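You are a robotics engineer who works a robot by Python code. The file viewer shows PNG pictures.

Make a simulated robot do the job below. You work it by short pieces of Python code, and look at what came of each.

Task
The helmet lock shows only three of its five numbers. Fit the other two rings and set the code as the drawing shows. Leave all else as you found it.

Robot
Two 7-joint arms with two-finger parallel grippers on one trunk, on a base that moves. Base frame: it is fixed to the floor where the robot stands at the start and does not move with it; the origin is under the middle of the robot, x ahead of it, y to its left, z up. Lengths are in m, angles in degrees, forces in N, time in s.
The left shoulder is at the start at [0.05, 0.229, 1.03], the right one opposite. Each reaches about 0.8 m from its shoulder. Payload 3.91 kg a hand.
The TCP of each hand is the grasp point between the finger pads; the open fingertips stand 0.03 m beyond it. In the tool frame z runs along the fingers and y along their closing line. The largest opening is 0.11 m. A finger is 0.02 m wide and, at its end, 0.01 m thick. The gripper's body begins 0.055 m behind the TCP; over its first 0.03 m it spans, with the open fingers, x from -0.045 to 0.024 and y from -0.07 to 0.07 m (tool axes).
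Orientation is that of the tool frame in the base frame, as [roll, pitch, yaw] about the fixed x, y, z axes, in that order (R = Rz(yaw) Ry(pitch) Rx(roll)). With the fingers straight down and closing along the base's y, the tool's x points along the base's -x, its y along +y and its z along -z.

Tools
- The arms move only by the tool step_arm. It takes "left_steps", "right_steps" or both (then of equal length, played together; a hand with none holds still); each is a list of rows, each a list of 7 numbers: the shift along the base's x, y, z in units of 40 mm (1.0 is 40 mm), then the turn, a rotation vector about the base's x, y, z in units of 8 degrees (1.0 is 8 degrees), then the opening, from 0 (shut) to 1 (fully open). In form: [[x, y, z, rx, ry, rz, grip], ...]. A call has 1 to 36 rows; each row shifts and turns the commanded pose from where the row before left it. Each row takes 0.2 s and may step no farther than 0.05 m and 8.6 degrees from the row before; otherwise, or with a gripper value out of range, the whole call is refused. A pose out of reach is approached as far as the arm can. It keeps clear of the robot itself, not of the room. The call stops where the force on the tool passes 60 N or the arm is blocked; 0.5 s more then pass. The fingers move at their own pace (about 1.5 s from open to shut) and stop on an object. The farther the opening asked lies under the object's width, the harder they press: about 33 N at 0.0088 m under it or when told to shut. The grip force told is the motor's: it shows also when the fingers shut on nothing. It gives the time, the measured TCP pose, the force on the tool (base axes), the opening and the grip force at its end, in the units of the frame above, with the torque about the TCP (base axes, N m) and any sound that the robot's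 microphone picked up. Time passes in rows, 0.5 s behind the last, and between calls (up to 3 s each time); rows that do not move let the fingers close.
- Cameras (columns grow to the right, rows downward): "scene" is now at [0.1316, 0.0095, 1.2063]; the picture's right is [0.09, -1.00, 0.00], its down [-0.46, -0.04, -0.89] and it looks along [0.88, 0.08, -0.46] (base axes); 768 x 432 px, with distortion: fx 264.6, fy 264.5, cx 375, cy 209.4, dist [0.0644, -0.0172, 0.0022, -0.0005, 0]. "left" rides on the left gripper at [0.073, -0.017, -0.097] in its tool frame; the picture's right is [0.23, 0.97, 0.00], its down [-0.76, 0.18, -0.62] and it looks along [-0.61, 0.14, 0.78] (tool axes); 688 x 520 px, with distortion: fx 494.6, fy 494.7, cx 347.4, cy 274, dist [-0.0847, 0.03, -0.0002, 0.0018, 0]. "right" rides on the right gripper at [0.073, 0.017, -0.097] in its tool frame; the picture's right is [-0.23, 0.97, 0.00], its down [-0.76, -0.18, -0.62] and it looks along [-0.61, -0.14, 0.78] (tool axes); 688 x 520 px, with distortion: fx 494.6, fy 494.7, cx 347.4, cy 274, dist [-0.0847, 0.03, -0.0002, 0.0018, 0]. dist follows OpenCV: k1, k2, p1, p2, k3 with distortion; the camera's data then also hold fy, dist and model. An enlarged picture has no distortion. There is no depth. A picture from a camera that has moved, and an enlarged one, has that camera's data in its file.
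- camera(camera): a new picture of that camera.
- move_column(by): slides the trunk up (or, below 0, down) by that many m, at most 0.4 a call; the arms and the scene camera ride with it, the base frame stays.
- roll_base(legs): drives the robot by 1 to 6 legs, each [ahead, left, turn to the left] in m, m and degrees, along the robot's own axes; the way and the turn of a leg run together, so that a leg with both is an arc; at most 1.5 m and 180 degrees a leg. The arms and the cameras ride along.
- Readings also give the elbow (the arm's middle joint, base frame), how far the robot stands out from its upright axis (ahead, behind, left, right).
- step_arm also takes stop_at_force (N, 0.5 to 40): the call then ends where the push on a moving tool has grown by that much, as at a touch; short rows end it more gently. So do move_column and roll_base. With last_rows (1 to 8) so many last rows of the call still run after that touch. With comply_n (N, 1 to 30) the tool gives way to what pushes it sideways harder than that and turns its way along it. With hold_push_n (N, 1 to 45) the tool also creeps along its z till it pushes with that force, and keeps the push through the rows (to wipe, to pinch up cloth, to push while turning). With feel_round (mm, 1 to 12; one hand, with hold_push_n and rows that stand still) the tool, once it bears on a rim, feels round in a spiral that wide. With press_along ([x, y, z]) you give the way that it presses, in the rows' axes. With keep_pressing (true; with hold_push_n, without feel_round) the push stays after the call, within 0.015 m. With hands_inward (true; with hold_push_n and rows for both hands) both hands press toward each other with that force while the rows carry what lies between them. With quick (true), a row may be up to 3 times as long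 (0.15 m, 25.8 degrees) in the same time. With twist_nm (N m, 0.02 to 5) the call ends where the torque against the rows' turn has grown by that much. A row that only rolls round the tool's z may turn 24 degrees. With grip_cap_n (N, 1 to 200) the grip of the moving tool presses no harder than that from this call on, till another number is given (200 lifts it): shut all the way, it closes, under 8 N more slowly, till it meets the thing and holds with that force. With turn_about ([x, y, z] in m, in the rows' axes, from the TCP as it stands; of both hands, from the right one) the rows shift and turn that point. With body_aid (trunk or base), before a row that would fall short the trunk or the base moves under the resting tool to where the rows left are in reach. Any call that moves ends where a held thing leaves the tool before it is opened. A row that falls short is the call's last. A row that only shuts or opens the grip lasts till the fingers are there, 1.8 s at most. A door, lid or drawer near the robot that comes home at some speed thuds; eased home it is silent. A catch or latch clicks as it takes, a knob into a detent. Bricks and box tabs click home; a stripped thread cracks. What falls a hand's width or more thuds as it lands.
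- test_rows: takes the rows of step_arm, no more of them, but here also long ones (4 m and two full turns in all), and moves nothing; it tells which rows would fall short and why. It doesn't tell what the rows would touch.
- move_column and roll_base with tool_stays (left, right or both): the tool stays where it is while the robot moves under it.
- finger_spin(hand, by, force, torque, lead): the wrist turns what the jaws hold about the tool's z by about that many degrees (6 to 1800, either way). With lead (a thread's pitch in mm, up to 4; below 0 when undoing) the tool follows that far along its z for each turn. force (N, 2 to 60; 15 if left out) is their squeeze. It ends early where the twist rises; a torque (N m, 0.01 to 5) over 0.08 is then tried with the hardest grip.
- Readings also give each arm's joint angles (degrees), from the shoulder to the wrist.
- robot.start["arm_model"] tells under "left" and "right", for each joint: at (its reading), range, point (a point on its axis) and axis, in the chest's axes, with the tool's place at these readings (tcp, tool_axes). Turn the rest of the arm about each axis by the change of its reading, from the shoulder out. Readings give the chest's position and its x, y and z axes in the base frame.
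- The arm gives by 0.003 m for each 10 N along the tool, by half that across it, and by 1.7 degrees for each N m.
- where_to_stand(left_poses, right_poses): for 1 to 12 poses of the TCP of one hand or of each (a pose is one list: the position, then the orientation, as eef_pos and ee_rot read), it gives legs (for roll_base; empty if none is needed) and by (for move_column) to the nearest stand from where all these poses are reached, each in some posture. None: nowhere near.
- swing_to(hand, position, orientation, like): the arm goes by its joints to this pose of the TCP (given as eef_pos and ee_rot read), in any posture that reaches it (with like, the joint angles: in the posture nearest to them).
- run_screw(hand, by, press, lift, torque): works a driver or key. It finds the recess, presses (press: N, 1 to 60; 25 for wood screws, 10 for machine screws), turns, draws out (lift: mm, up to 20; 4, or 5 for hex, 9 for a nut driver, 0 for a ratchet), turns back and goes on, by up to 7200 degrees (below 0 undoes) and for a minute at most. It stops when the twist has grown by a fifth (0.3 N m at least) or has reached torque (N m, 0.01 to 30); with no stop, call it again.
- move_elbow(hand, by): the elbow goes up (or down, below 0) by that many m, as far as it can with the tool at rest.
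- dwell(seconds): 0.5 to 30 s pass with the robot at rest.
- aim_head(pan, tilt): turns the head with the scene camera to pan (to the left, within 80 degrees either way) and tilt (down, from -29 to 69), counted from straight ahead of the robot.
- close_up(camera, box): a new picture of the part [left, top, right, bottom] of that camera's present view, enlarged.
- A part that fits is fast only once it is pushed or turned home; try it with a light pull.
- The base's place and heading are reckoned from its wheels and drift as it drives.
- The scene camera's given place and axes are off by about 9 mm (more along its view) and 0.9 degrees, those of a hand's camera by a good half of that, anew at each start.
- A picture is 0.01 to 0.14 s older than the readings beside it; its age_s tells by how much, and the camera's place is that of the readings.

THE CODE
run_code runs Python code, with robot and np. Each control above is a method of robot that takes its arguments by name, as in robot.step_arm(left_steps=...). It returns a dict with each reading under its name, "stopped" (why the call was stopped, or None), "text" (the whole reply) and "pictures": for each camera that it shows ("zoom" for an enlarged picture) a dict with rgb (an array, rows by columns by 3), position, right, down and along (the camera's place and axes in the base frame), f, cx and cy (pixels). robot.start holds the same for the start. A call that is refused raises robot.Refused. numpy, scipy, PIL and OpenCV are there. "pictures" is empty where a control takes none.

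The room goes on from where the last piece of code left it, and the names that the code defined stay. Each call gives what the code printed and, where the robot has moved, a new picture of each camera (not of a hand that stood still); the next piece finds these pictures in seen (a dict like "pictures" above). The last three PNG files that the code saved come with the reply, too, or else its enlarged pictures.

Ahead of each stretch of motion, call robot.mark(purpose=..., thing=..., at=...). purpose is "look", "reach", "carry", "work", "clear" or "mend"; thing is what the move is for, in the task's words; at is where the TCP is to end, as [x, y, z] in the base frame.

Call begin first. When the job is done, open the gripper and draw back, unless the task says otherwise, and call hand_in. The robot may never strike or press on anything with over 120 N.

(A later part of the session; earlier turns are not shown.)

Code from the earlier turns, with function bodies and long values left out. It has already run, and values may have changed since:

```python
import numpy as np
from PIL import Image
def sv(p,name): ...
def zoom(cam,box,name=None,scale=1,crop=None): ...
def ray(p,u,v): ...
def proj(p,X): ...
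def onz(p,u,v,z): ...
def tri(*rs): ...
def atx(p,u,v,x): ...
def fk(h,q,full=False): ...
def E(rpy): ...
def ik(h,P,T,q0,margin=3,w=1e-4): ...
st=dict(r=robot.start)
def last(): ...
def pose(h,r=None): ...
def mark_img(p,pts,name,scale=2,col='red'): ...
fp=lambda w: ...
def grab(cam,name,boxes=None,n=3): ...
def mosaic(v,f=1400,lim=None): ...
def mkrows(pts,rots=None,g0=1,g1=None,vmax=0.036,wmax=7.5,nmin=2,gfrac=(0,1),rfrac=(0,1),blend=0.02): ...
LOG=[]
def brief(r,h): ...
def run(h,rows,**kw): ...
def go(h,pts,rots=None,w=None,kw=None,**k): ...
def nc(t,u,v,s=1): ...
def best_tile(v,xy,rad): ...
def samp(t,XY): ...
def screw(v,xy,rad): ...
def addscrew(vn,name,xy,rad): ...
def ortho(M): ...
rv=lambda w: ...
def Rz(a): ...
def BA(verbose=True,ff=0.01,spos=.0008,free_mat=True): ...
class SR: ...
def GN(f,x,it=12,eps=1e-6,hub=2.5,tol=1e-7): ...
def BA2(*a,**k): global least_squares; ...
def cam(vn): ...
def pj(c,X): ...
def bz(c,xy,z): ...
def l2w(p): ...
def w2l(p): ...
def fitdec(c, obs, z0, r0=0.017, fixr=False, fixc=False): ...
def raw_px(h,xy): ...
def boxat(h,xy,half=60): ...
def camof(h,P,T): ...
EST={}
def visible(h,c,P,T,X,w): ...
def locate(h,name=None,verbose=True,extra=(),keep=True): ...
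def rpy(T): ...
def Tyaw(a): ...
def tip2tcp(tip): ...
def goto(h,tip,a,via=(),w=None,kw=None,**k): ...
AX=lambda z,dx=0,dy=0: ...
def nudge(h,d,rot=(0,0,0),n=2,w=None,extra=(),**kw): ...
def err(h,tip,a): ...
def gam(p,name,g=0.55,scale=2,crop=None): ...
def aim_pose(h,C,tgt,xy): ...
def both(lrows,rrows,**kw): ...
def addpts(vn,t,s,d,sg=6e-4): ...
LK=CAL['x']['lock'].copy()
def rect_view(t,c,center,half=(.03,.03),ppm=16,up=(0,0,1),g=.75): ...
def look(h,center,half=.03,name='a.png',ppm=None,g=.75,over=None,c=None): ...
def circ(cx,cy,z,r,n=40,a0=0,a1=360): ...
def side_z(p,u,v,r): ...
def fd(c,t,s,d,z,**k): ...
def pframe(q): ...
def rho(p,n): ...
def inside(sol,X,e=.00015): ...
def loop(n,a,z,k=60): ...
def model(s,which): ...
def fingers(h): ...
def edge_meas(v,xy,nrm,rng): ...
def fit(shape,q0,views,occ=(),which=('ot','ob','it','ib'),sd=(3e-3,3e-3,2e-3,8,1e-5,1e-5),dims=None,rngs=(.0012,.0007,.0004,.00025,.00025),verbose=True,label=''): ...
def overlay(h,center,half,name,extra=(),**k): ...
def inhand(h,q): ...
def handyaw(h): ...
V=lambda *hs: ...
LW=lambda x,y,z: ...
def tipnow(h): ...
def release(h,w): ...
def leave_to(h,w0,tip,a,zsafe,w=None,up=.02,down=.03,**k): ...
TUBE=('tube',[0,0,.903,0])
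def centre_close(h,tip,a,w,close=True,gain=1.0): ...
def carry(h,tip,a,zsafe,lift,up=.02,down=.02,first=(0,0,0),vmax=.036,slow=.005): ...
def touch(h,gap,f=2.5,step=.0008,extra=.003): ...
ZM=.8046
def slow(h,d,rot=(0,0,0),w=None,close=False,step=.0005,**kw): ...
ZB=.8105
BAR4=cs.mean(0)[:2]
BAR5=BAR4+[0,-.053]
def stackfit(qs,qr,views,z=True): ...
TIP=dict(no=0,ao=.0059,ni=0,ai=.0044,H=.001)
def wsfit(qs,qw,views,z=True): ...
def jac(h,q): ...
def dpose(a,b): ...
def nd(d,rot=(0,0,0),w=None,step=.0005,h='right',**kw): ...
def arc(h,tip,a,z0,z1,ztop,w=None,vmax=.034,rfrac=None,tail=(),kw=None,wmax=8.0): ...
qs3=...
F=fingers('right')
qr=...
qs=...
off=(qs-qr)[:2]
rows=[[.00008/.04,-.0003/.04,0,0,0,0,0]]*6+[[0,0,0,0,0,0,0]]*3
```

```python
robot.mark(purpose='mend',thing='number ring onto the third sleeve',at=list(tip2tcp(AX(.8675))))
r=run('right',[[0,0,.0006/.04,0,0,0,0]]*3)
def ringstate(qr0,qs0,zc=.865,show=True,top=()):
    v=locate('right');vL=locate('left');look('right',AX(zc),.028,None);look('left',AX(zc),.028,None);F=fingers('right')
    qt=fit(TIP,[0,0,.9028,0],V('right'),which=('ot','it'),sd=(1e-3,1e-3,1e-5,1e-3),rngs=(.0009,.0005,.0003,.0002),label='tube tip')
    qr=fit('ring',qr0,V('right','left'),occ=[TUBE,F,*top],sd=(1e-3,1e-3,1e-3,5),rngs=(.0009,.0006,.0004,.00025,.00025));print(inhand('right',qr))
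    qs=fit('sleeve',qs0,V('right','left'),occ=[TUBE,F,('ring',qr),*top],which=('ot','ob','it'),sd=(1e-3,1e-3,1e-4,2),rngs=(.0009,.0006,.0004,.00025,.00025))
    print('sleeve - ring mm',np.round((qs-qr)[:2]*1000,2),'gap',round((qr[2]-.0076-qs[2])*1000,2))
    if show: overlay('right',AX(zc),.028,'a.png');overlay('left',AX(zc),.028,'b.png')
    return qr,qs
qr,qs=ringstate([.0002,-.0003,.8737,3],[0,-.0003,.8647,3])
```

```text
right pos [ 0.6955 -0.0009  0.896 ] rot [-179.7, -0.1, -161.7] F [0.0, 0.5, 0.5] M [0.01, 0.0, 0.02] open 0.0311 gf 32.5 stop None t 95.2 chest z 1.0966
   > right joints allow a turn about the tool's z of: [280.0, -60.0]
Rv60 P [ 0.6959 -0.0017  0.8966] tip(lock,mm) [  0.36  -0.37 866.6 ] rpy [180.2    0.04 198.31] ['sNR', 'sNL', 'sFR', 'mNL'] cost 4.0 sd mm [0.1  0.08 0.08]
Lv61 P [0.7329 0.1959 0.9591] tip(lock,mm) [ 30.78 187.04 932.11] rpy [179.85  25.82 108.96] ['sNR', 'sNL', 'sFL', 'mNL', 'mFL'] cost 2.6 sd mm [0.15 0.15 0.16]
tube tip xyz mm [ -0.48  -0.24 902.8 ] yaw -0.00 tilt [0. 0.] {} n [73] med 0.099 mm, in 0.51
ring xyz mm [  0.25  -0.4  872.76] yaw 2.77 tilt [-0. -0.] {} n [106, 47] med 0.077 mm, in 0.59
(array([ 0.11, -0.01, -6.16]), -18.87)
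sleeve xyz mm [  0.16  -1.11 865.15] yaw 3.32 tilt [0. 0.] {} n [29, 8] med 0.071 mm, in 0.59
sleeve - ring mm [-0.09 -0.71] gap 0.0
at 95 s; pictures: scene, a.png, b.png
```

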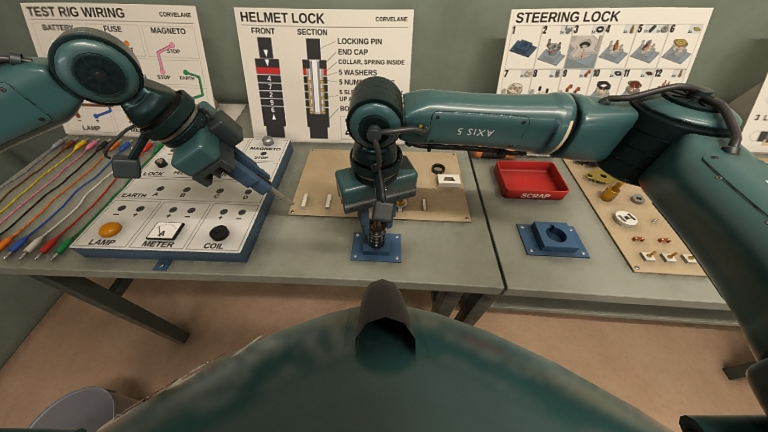

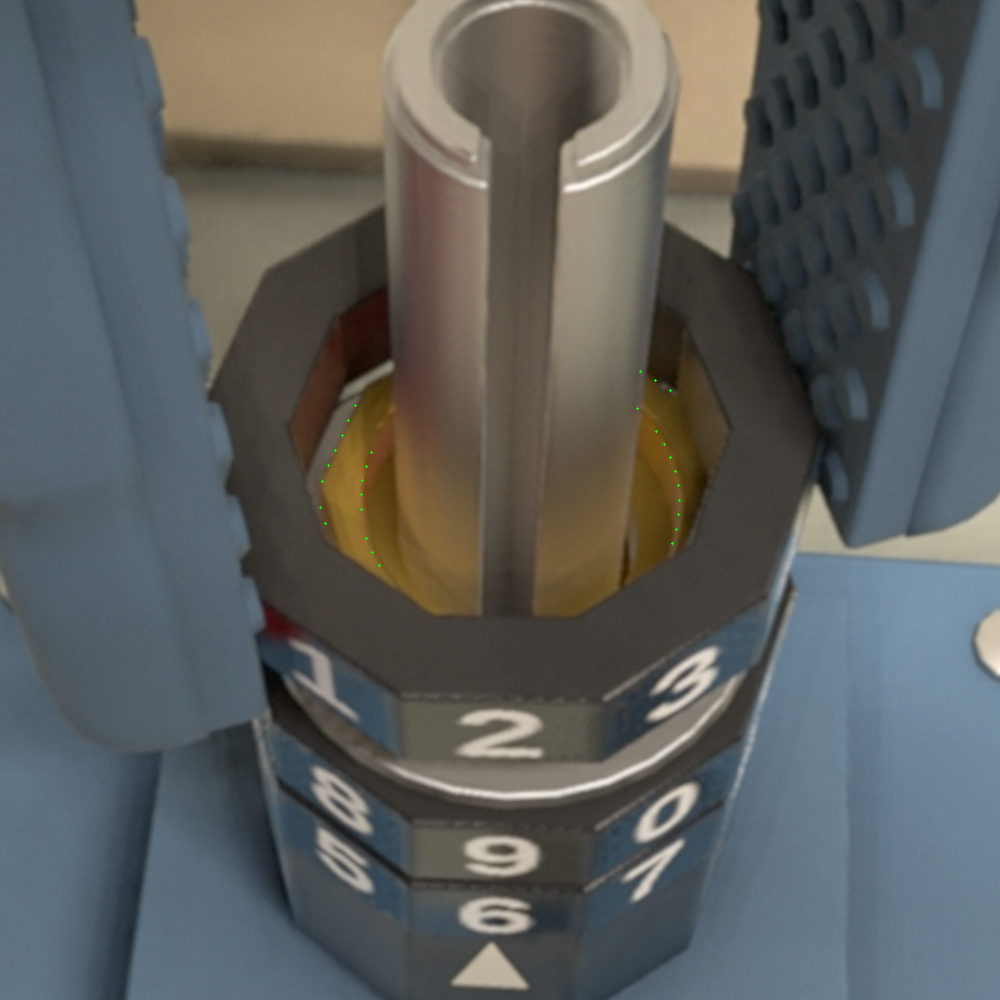

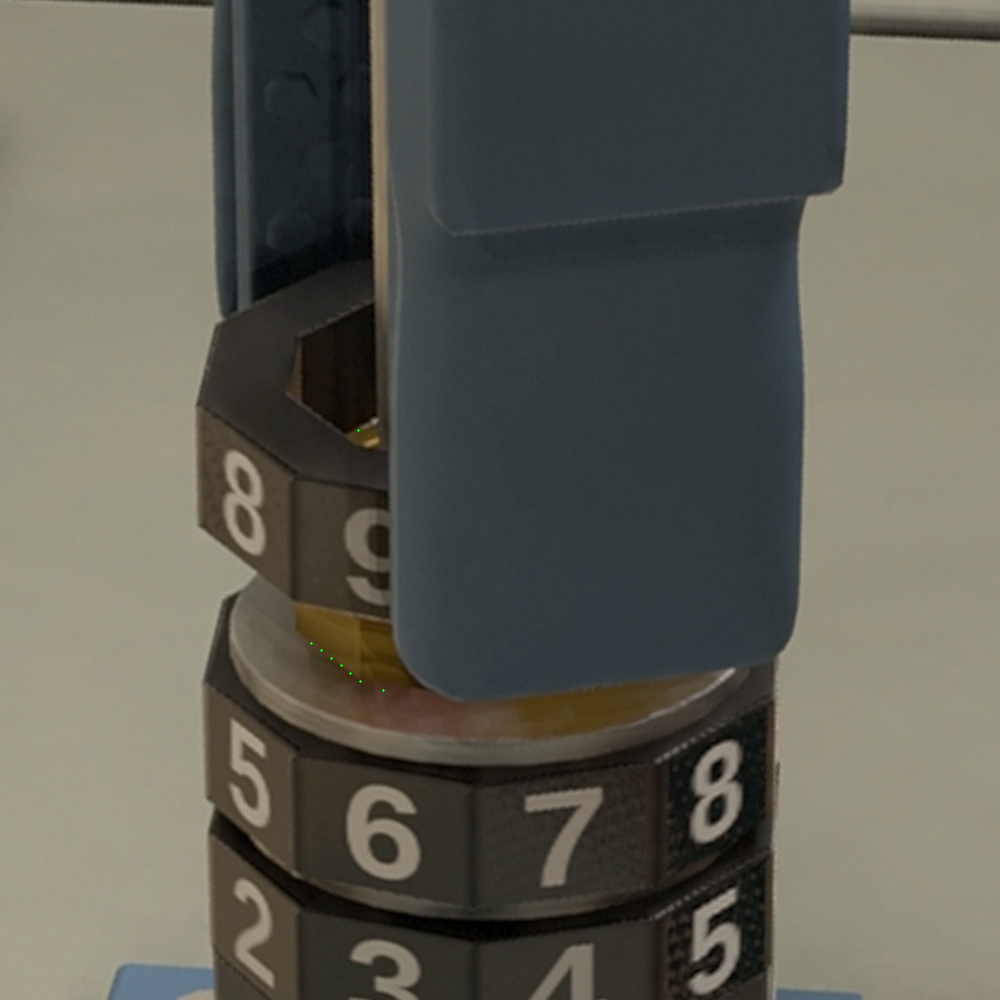

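```python
r=run('right',[[0,0,.0006/.04,0,0,0,0]]*2)
def tubetip(q0=(0,0)):
    best=None
    for dy in(-.0012,0,.0012):
        q=fit(TIP,[q0[0],q0[1]+dy,.9028,0],V('right'),which=('ot','it'),sd=(2e-3,2e-3,1e-5,1e-3),rngs=(.0009,.0005,.0003,.0002),label='tube tip')
    return q
qr,qs=ringstate([.0002,-.0003,.874,3],[0,-.0005,.8648,3])
```

```text
right pos [ 0.6945 -0.0013  0.8972] rot [-179.7, 0.0, -161.7] F [0.3, 0.9, -0.6] M [0.03, 0.0, 0.0] open 0.0311 gf 32.7 stop None t 95.7 chest z 1.0966
   > right joints allow a turn about the tool's z of: [280.0, -60.0]
Rv62 P [ 0.6958 -0.0017  0.8975] tip(lock,mm) [  0.32  -0.39 867.51] rpy [180.2    0.07 198.34] ['sNR', 'sNL', 'sFR', 'mNL'] cost 3.5 sd mm [0.1  0.08 0.08]
Lv63 P [0.733  0.1958 0.9592] tip(lock,mm) [ 30.83 187.   932.18] rpy [179.85  25.83 108.96] ['sNR', 'sNL', 'sFL', 'mNL', 'mFL'] cost 2.1 sd mm [0.15 0.15 0.16]
tube tip xyz mm [ -0.19   0.29 902.8 ] yaw 0.00 tilt [ 0. -0.] {} n [111] med 0.058 mm, in 0.81
ring xyz mm [  0.23  -0.42 873.66] yaw 3.01 tilt [-0. -0.] {} n [108, 46] med 0.071 mm, in 0.64
(array([ 0.08, -0.02, -6.16]), -18.67)
sleeve xyz mm [  0.66  -1.48 864.08] yaw 2.76 tilt [-0. -0.] {} n [23, 13] med 0.099 mm, in 0.53
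sleeve - ring mm [ 0.43 -1.07] gap 1.98
at 96 s; pictures: scene, a.png, b.png
```

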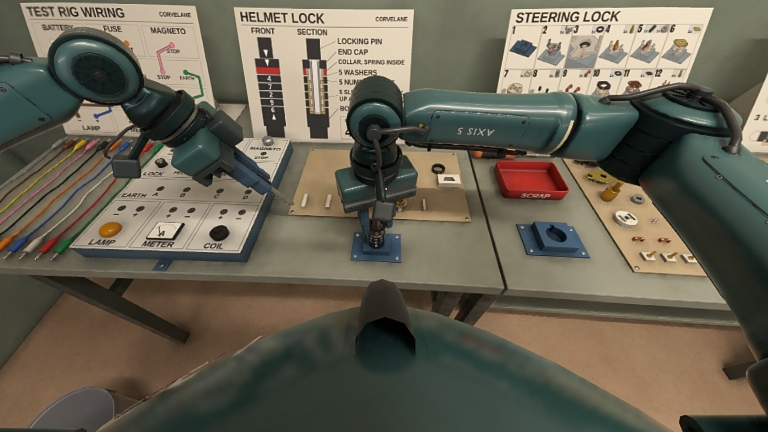

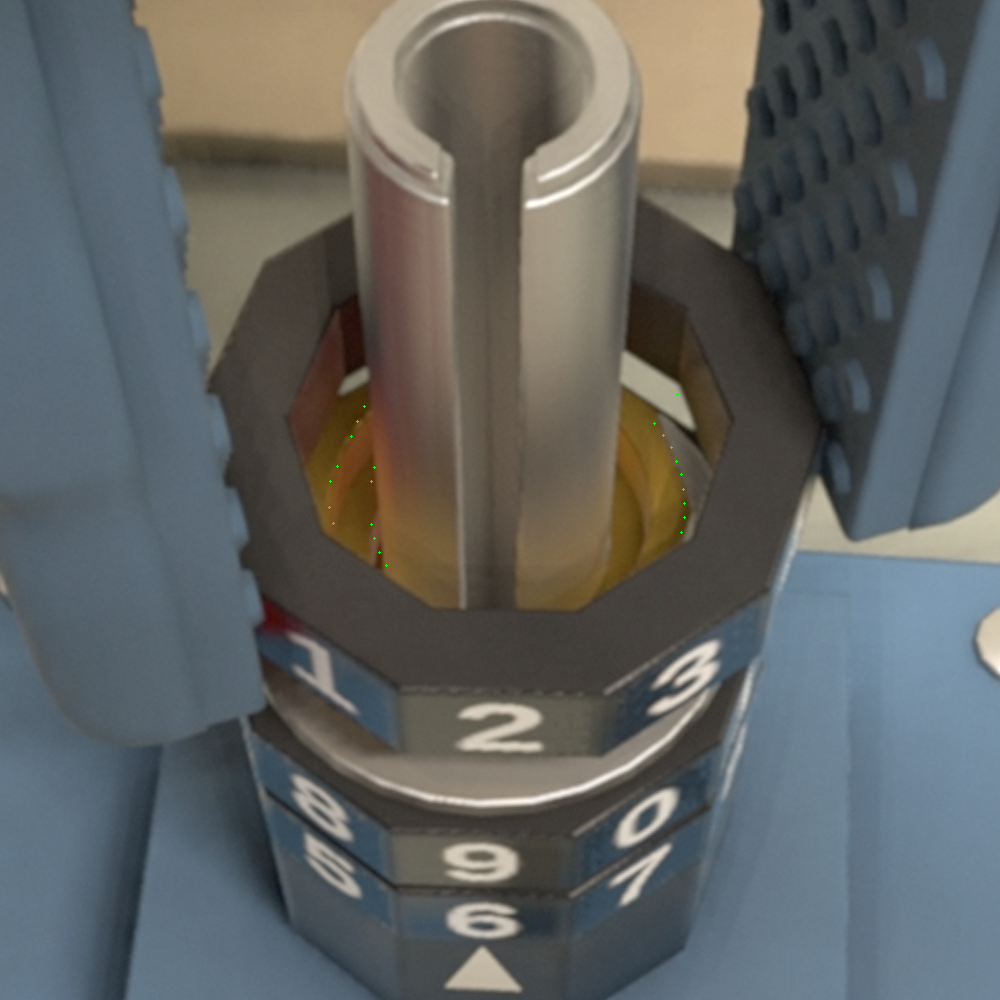

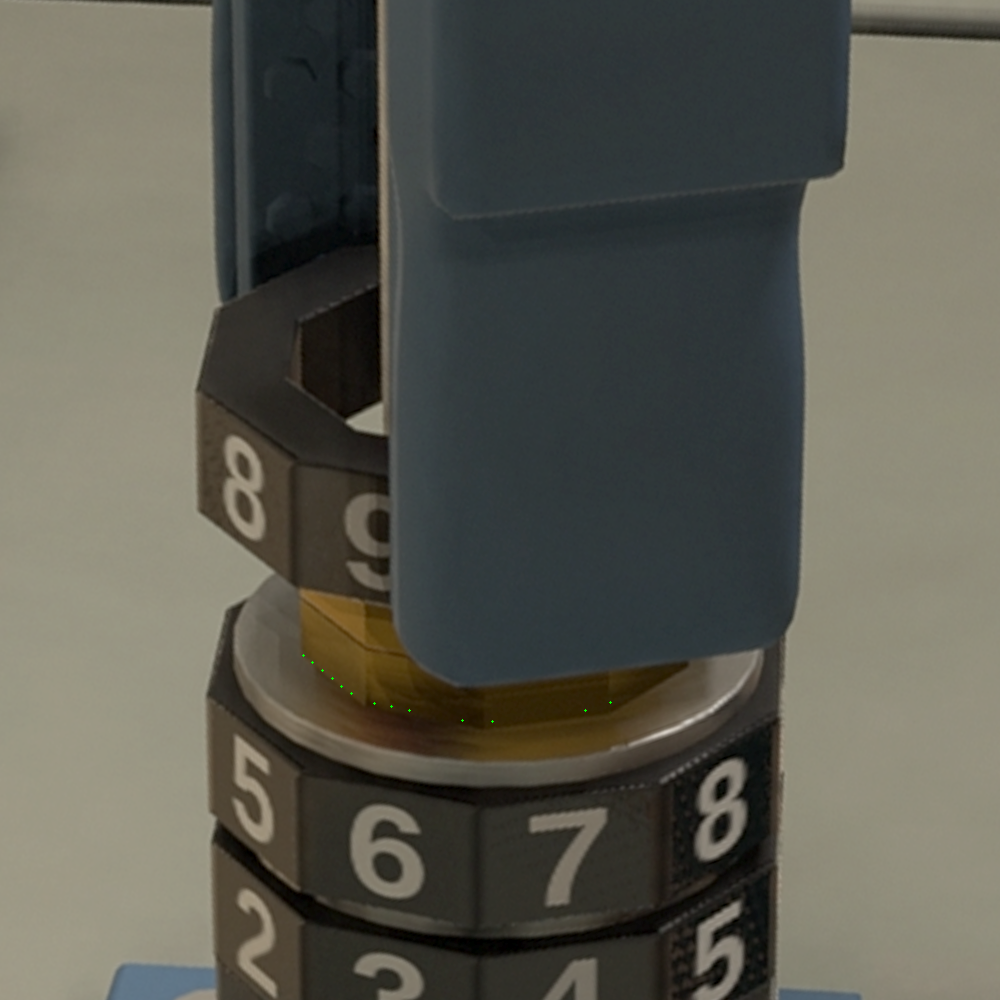

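```python
F=fingers('right')
qs=fit('sleeve',[0,.0005,.8649,3],V('right','left'),occ=[TUBE,F,('ring',qr)],which=('ot','ob','it'),sd=(1e-3,1e-3,1e-6,2),rngs=(.0006,.0004,.00025,.00025))
off=(qs-qr)[:2];print(off*1000)
r=nd(Rz(LK[2])@np.r_[off,0],step=.0003)
qr,qs=ringstate([*(w2l(tipnow('right'))[0][:2]),qr[2],3],qs)
```

```text
sleeve xyz mm [ -0.03   0.69 864.9 ] yaw 1.86 tilt [ 0. -0.] {} n [28, 17] med 0.067 mm, in 0.69
[-0.257  1.107]
nudge mm [-0.19  1.12  0.  ] [0 0 0]
right pos [ 0.6952 -0.001   0.8989] rot [-179.7, 0.0, -161.7] F [1.0, 0.0, 0.3] M [-0.02, 0.01, 0.0] open 0.0311 gf 32.7 stop None t 96.6 chest z 1.0966
   > right joints allow a turn about the tool's z of: [280.0, -60.0]
Rv64 P [ 0.6959 -0.0006  0.8987] tip(lock,mm) [  0.31   0.69 868.69] rpy [180.18   0.05 198.34] ['sNR', 'sNL', 'sFR', 'mNL'] cost 4.2 sd mm [0.1  0.08 0.08]
extra [ 0.24 -0.05  1.18  0.01  0.03 -0.  ]
Rv65 P [ 0.6959 -0.0006  0.8987] tip(lock,mm) [  0.3    0.69 868.69] rpy [180.18   0.05 198.34] ['sNR', 'sNL', 'sFR', 'mNL'] cost 3.8 sd mm [0.1  0.08 0.08]
Lv66 P [0.733  0.1959 0.9591] tip(lock,mm) [ 30.82 187.06 932.15] rpy [179.85  25.82 108.96] ['sNR', 'sNL', 'sFL', 'mNL', 'mFL'] cost 2.4 sd mm [0.15 0.15 0.16]
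tube tip xyz mm [ -0.18   0.26 902.8 ] yaw 0.00 tilt [0. 0.] {} n [108] med 0.054 mm, in 0.84
ring xyz mm [  0.2    0.65 874.85] yaw 2.82 tilt [-0. -0.] {} n [106, 47] med 0.075 mm, in 0.61
(array([ 0.1 , -0.02, -6.16]), -18.86)
sleeve xyz mm [ -0.24   0.51 864.87] yaw 2.99 tilt [0. 0.] {} n [27, 22] med 0.070 mm, in 0.63
sleeve - ring mm [-0.44 -0.13] gap 2.39
at 97 s; pictures: scene, a.png, b.png
```

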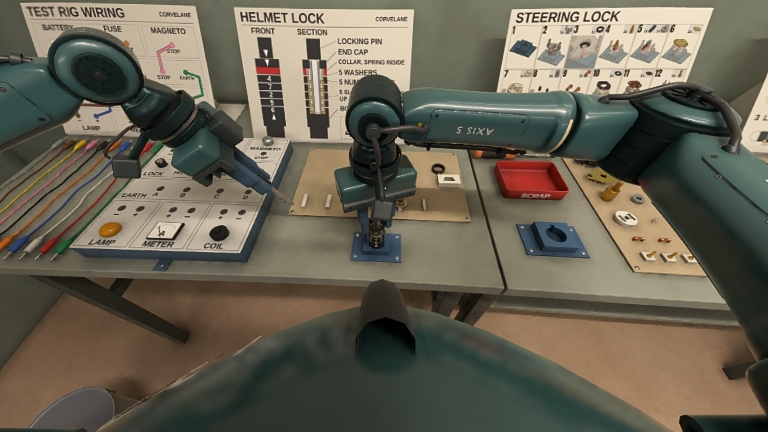

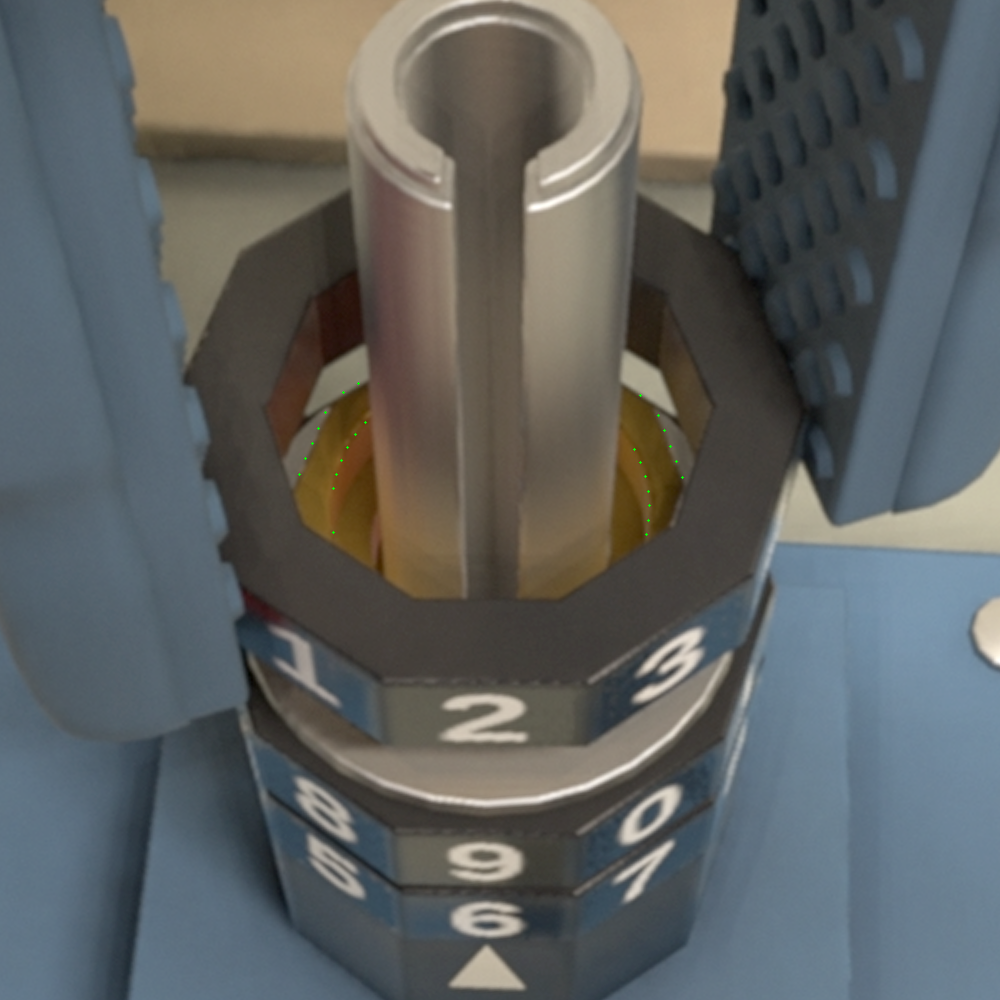

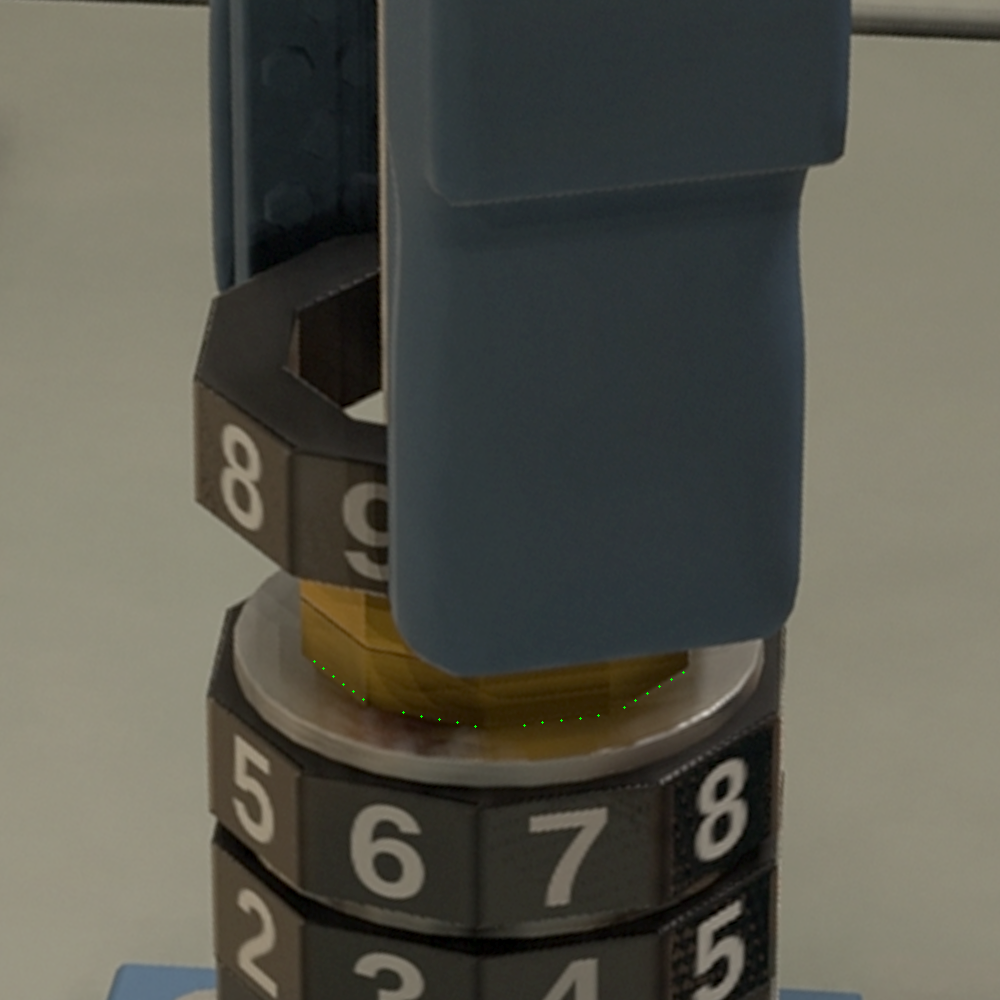

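```python
r=slow('right',Rz(LK[2])@[-.00035,-.0001,0])
qr,qs=ringstate([*(w2l(tipnow('right'))[0][:2]),qr[2],3],qs,show=False)
off=(qs-qr)[:2]
if np.linalg.norm(off)<.0003:
    robot.mark(purpose='carry',thing='number ring, 2 to the front, onto the third sleeve',at=list(tip2tcp(AX(.8585))))
    r=run('right',[[0,0,-.001/.04,0,0,0,0]]*14,stop_at_force=3.5)
    v=locate('right');vL=locate('left')
p=look('right',AX(.862),.028,'a.png');p=look('left',AX(.862),.028,'b.png')
```

```text
nudge mm [-0.36 -0.08  0.  ] [0 0 0]
right pos [ 0.6953 -0.001   0.8989] rot [-179.7, 0.0, -161.7] F [-1.0, -0.2, -0.8] M [-0.05, -0.01, -0.01] open 0.0311 gf 33.3 stop None t 97.1 chest z 1.0966
   > right joints allow a turn about the tool's z of: [280.0, -60.0]
Rv67 P [ 0.6959 -0.0006  0.8987] tip(lock,mm) [  0.31   0.71 868.71] rpy [180.17   0.06 198.34] ['sNR', 'sNL', 'sFR', 'mNL'] cost 3.7 sd mm [0.1  0.08 0.08]
Lv68 P [0.7329 0.1958 0.9592] tip(lock,mm) [ 30.78 187.02 932.16] rpy [179.85  25.82 108.96] ['sNR', 'sNL', 'sFL', 'mNL', 'mFL'] cost 2.5 sd mm [0.15 0.15 0.16]
tube tip xyz mm [ -0.15   0.28 902.8 ] yaw 0.00 tilt [0. 0.] {} n [109] med 0.050 mm, in 0.84
ring xyz mm [  0.22   0.66 874.86] yaw 2.86 tilt [-0. -0.] {} n [106, 47] med 0.069 mm, in 0.63
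(array([ 0.1 , -0.03, -6.15]), -18.81)
sleeve xyz mm [ -0.2    0.53 864.81] yaw 3.53 tilt [0. 0.] {} n [27, 19] med 0.062 mm, in 0.70
sleeve - ring mm [-0.43 -0.13] gap 2.46
at 97 s; pictures: scene, a.png, b.png
```

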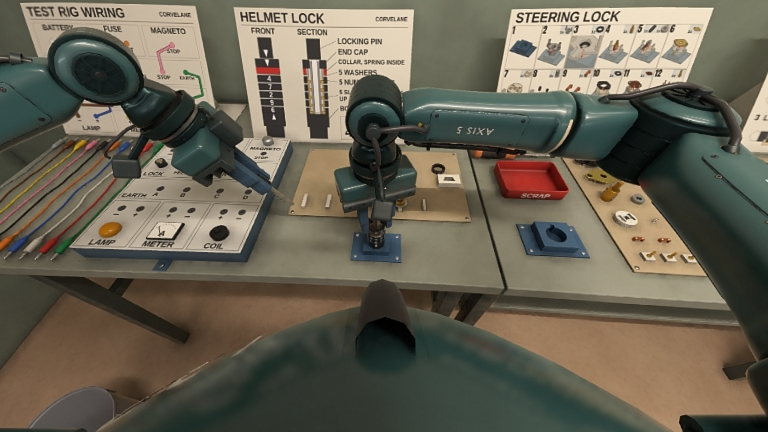

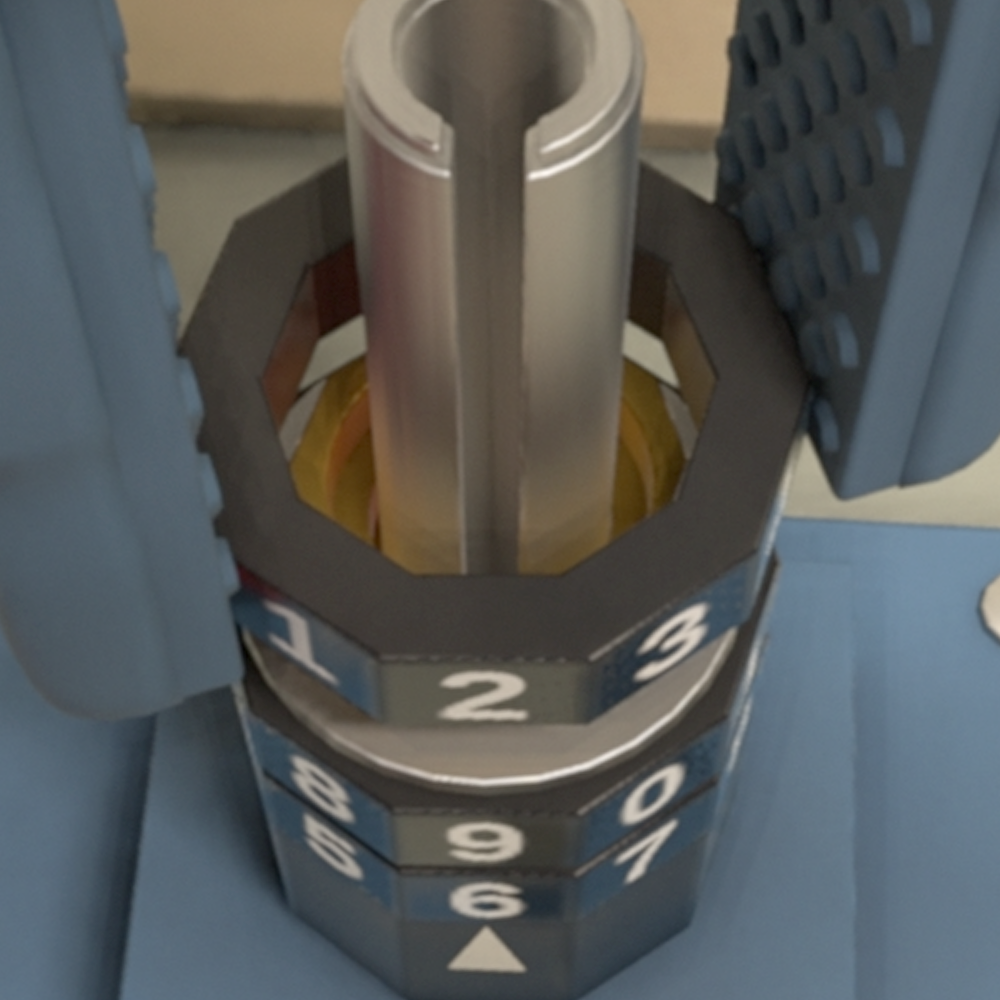

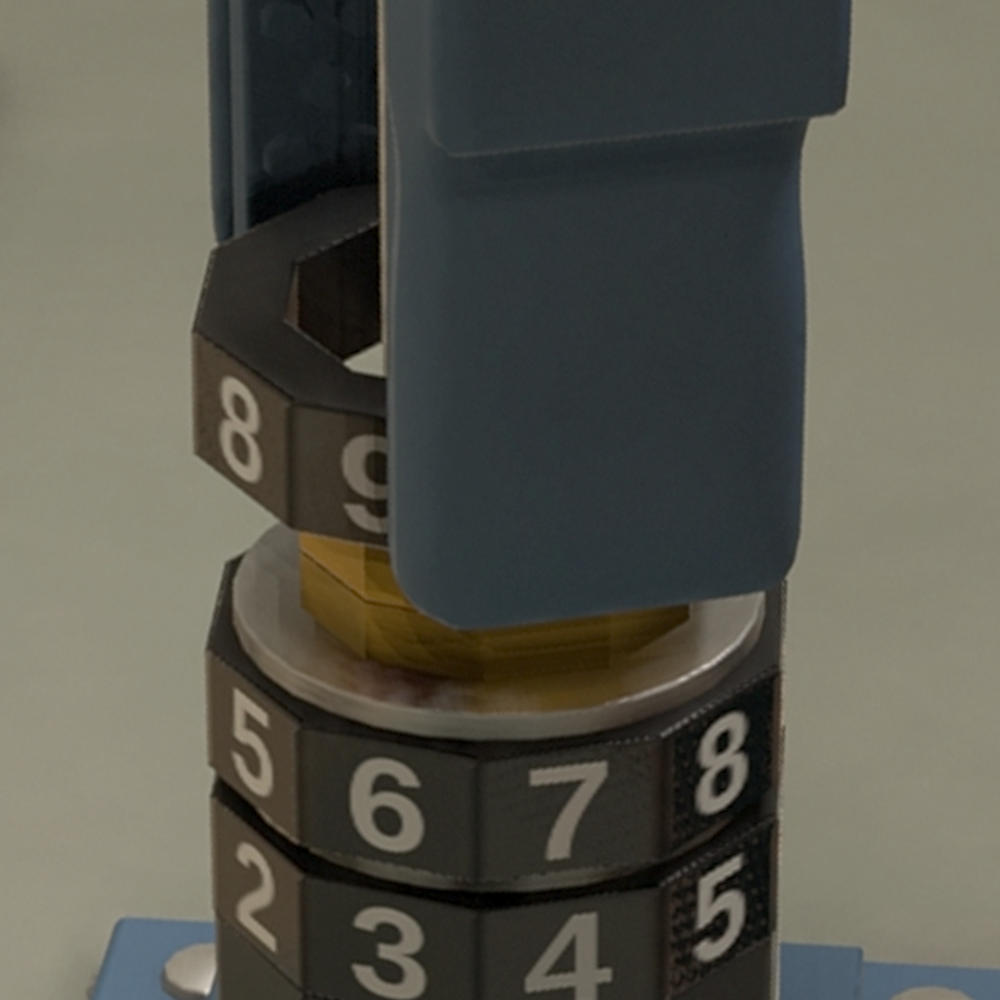

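```python
r=robot.dwell(seconds=0.6);st['r']=r;print(r['clock'])
qr,qs=ringstate([*(w2l(tipnow('right'))[0][:2]),qr[2],3],qs,show=False)
print([(round(l[3]['clock'],1),) for l in LOG[-8:]])
p=look('left',AX(.862),.028,'b.png')
```

```text
97.7
Rv69 P [ 0.6959 -0.0007  0.8986] tip(lock,mm) [  0.31   0.66 868.65] rpy [180.18   0.06 198.34] ['sNR', 'sNL', 'sFR', 'mNL'] cost 3.6 sd mm [0.1  0.08 0.08]
Lv70 P [0.733  0.1958 0.9592] tip(lock,mm) [ 30.84 187.   932.15] rpy [179.86  25.81 108.96] ['sNR', 'sNL', 'sFL', 'mNR', 'mNL', 'mFL'] cost 2.4 sd mm [0.15 0.13 0.15]
tube tip xyz mm [ -0.16   0.28 902.8 ] yaw 0.00 tilt [0. 0.] {} n [110] med 0.052 mm, in 0.83
ring xyz mm [  0.22   0.62 874.8 ] yaw 2.87 tilt [-0. -0.] {} n [106, 47] med 0.069 mm, in 0.63
(array([ 0.08, -0.03, -6.15]), -18.81)
sleeve xyz mm [ -0.21   0.53 864.79] yaw 3.57 tilt [0. 0.] {} n [30, 20] med 0.047 mm, in 0.74
sleeve - ring mm [-0.44 -0.09] gap 2.41
[(85.0,), (90.7,), (92.5,), (94.5,), (95.2,), (95.7,), (96.6,), (97.1,)]
at 98 s; pictures: scene, b.png
```

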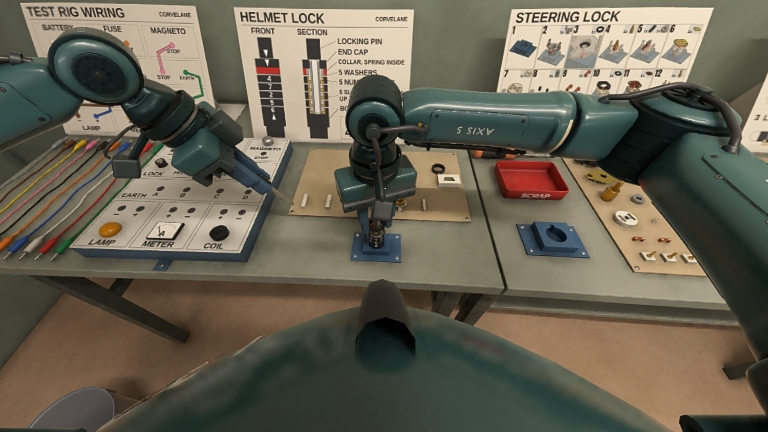

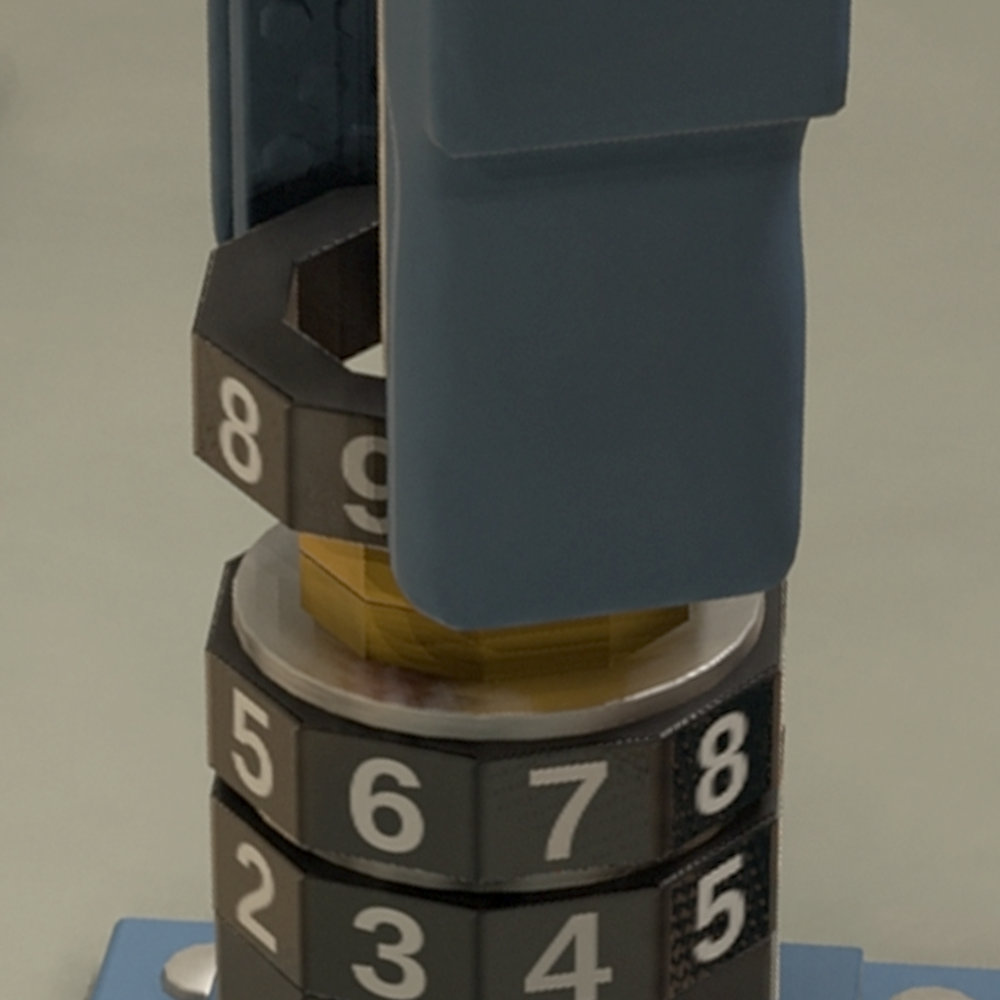

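```python
robot.mark(purpose='carry',thing='number ring, 2 to the front, onto the third sleeve',at=list(tip2tcp(AX(.8585))))
r=run('right',[[-.0001/.04,0,-.001/.04,0,0,0,0]]+[[0,0,-.001/.04,0,0,0,0]]*13,stop_at_force=3.5)
v=locate('right');vL=locate('left')
p=look('right',AX(.862),.028,'a.png');p=look('left',AX(.862),.028,'b.png')
```

```text
right pos [0.6951 0.0004 0.8872] rot [-179.7, 0.0, -161.7] F [-0.2, 0.2, 0.8] M [0.01, 0.02, 0.0] open 0.0311 gf 32.8 stop stopped in row 14 (right hand): the force on the tool changed by as much as was asked; the commanded pose now lies on the row's line, as far along as the tool got t 100.9 chest z 1.0966
   > right joints allow a turn about the tool's z of: [290.0, -60.0]
   > stopped in row 14 (right hand): the force on the tool changed by as much as was asked; the commanded pose now lies on the row's line, as far along as the tool got
Rv71 P [ 0.6954 -0.0001  0.8883] tip(lock,mm) [ -0.27   1.2  858.35] rpy [180.22  -0.01 198.31] ['sNR', 'sNL', 'sFR'] cost 5.6 sd mm [0.1  0.11 0.08]
Lv72 P [0.7329 0.1959 0.9591] tip(lock,mm) [ 30.76 187.05 932.1 ] rpy [179.86  25.82 108.96] ['sNR', 'sNL', 'sFL', 'mNR', 'mNL', 'mFL'] cost 2.4 sd mm [0.15 0.13 0.15]
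at 101 s; pictures: scene, right, a.png, b.png
```

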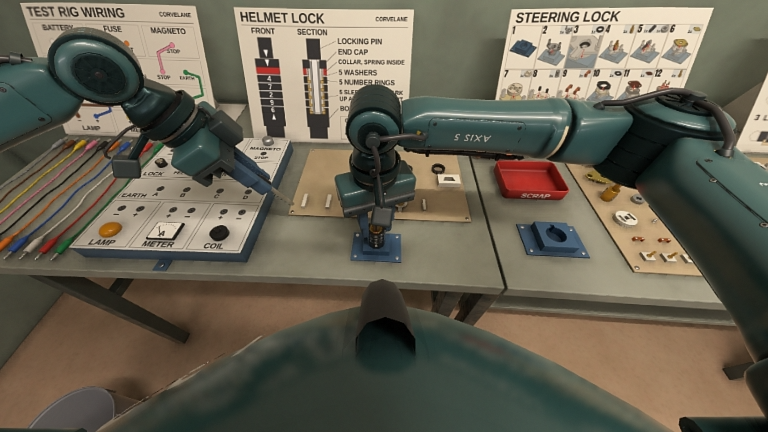

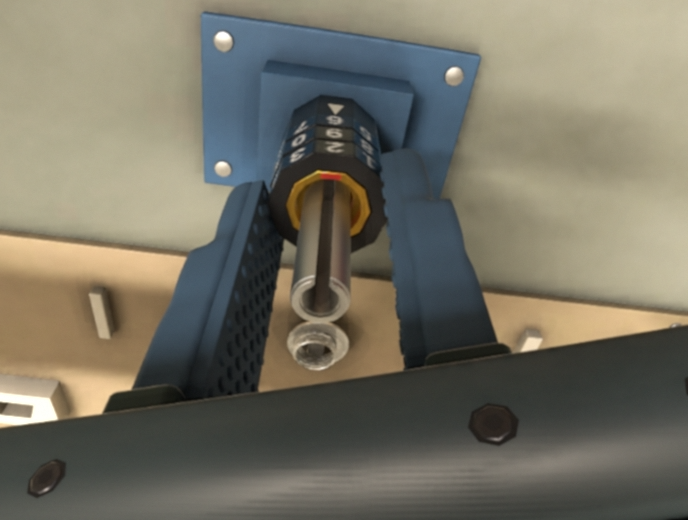

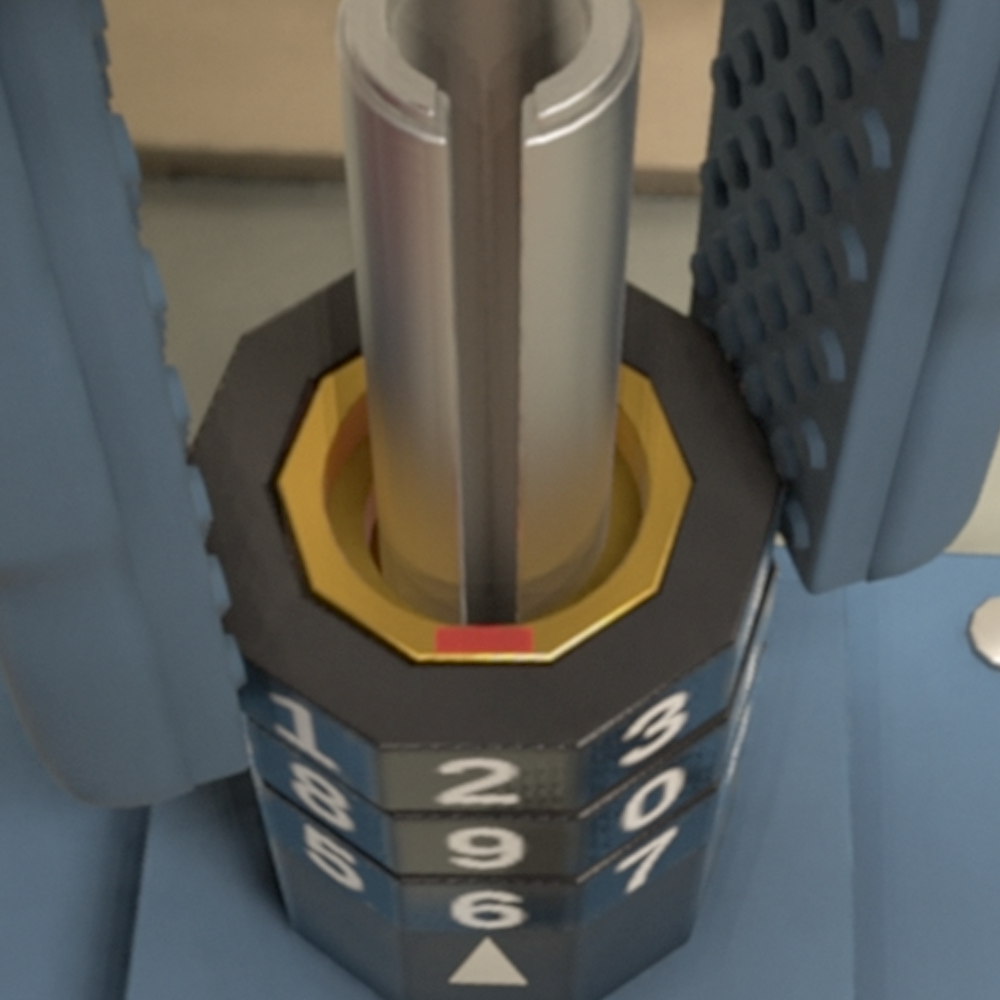

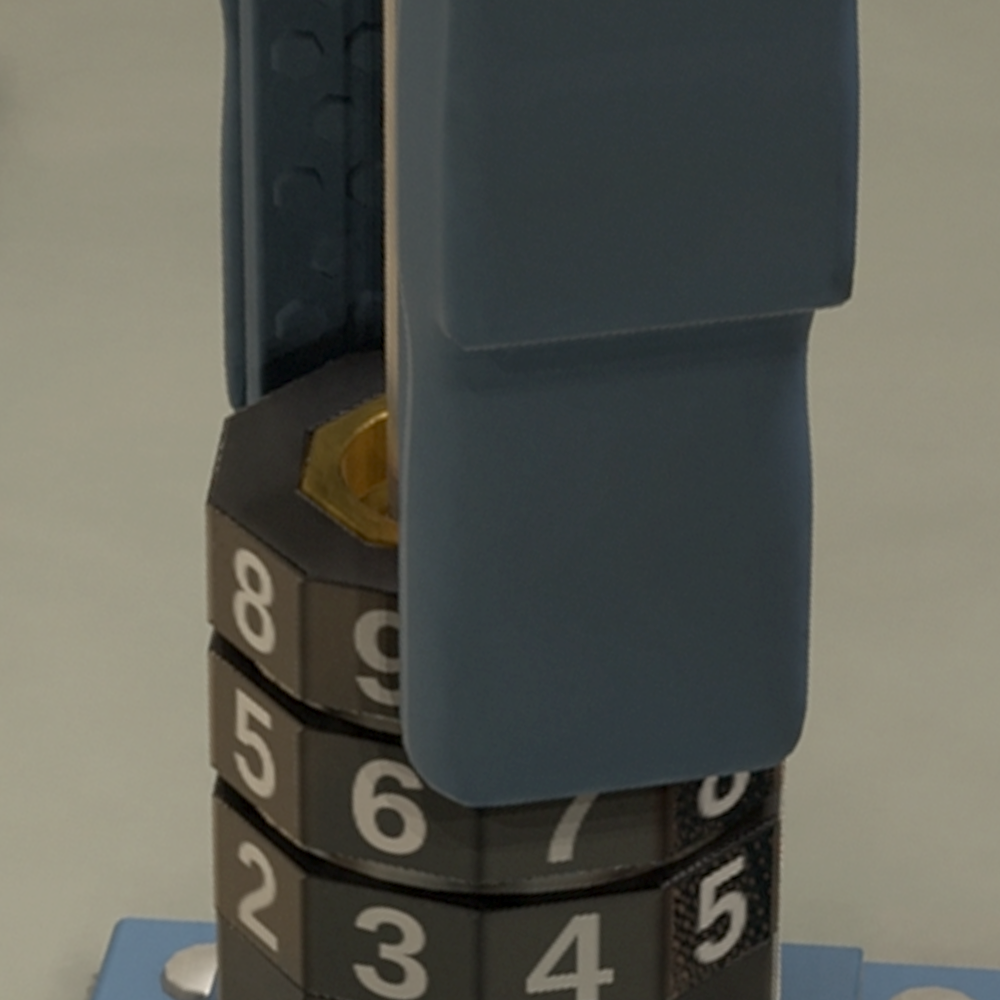

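```python
print(BAR4,BAR5,ZM,ZB)
p=robot.camera(camera='scene')['pictures']['scene'];Image.fromarray(np.asarray(p['rgb']).astype('uint8')).resize((1536,864),Image.BICUBIC).save('a.png')
p=robot.camera(camera='right')['pictures']['right'];Image.fromarray(np.asarray(p['rgb']).astype('uint8')).resize((1376,1040),Image.BICUBIC).save('b.png')
p=robot.camera(camera='left')['pictures']['left'];Image.fromarray(np.asarray(p['rgb']).astype('uint8')).resize((1376,1040),Image.BICUBIC).save('c.png')
print(EST['right'],handyaw('right'))
```

```text
[0.108  0.0072] [ 0.108  -0.0458] 0.8046 0.8105
(array([ 0.6954, -0.0001,  0.8884]), array([[-0.9494, -0.3141,  0.0011],
       [-0.3141,  0.9494, -0.0036],
       [ 0.0001, -0.0038, -1.    ]]), 'Rv71') 21.646828053067622
at 101 s; pictures: a.png, b.png, c.png
```

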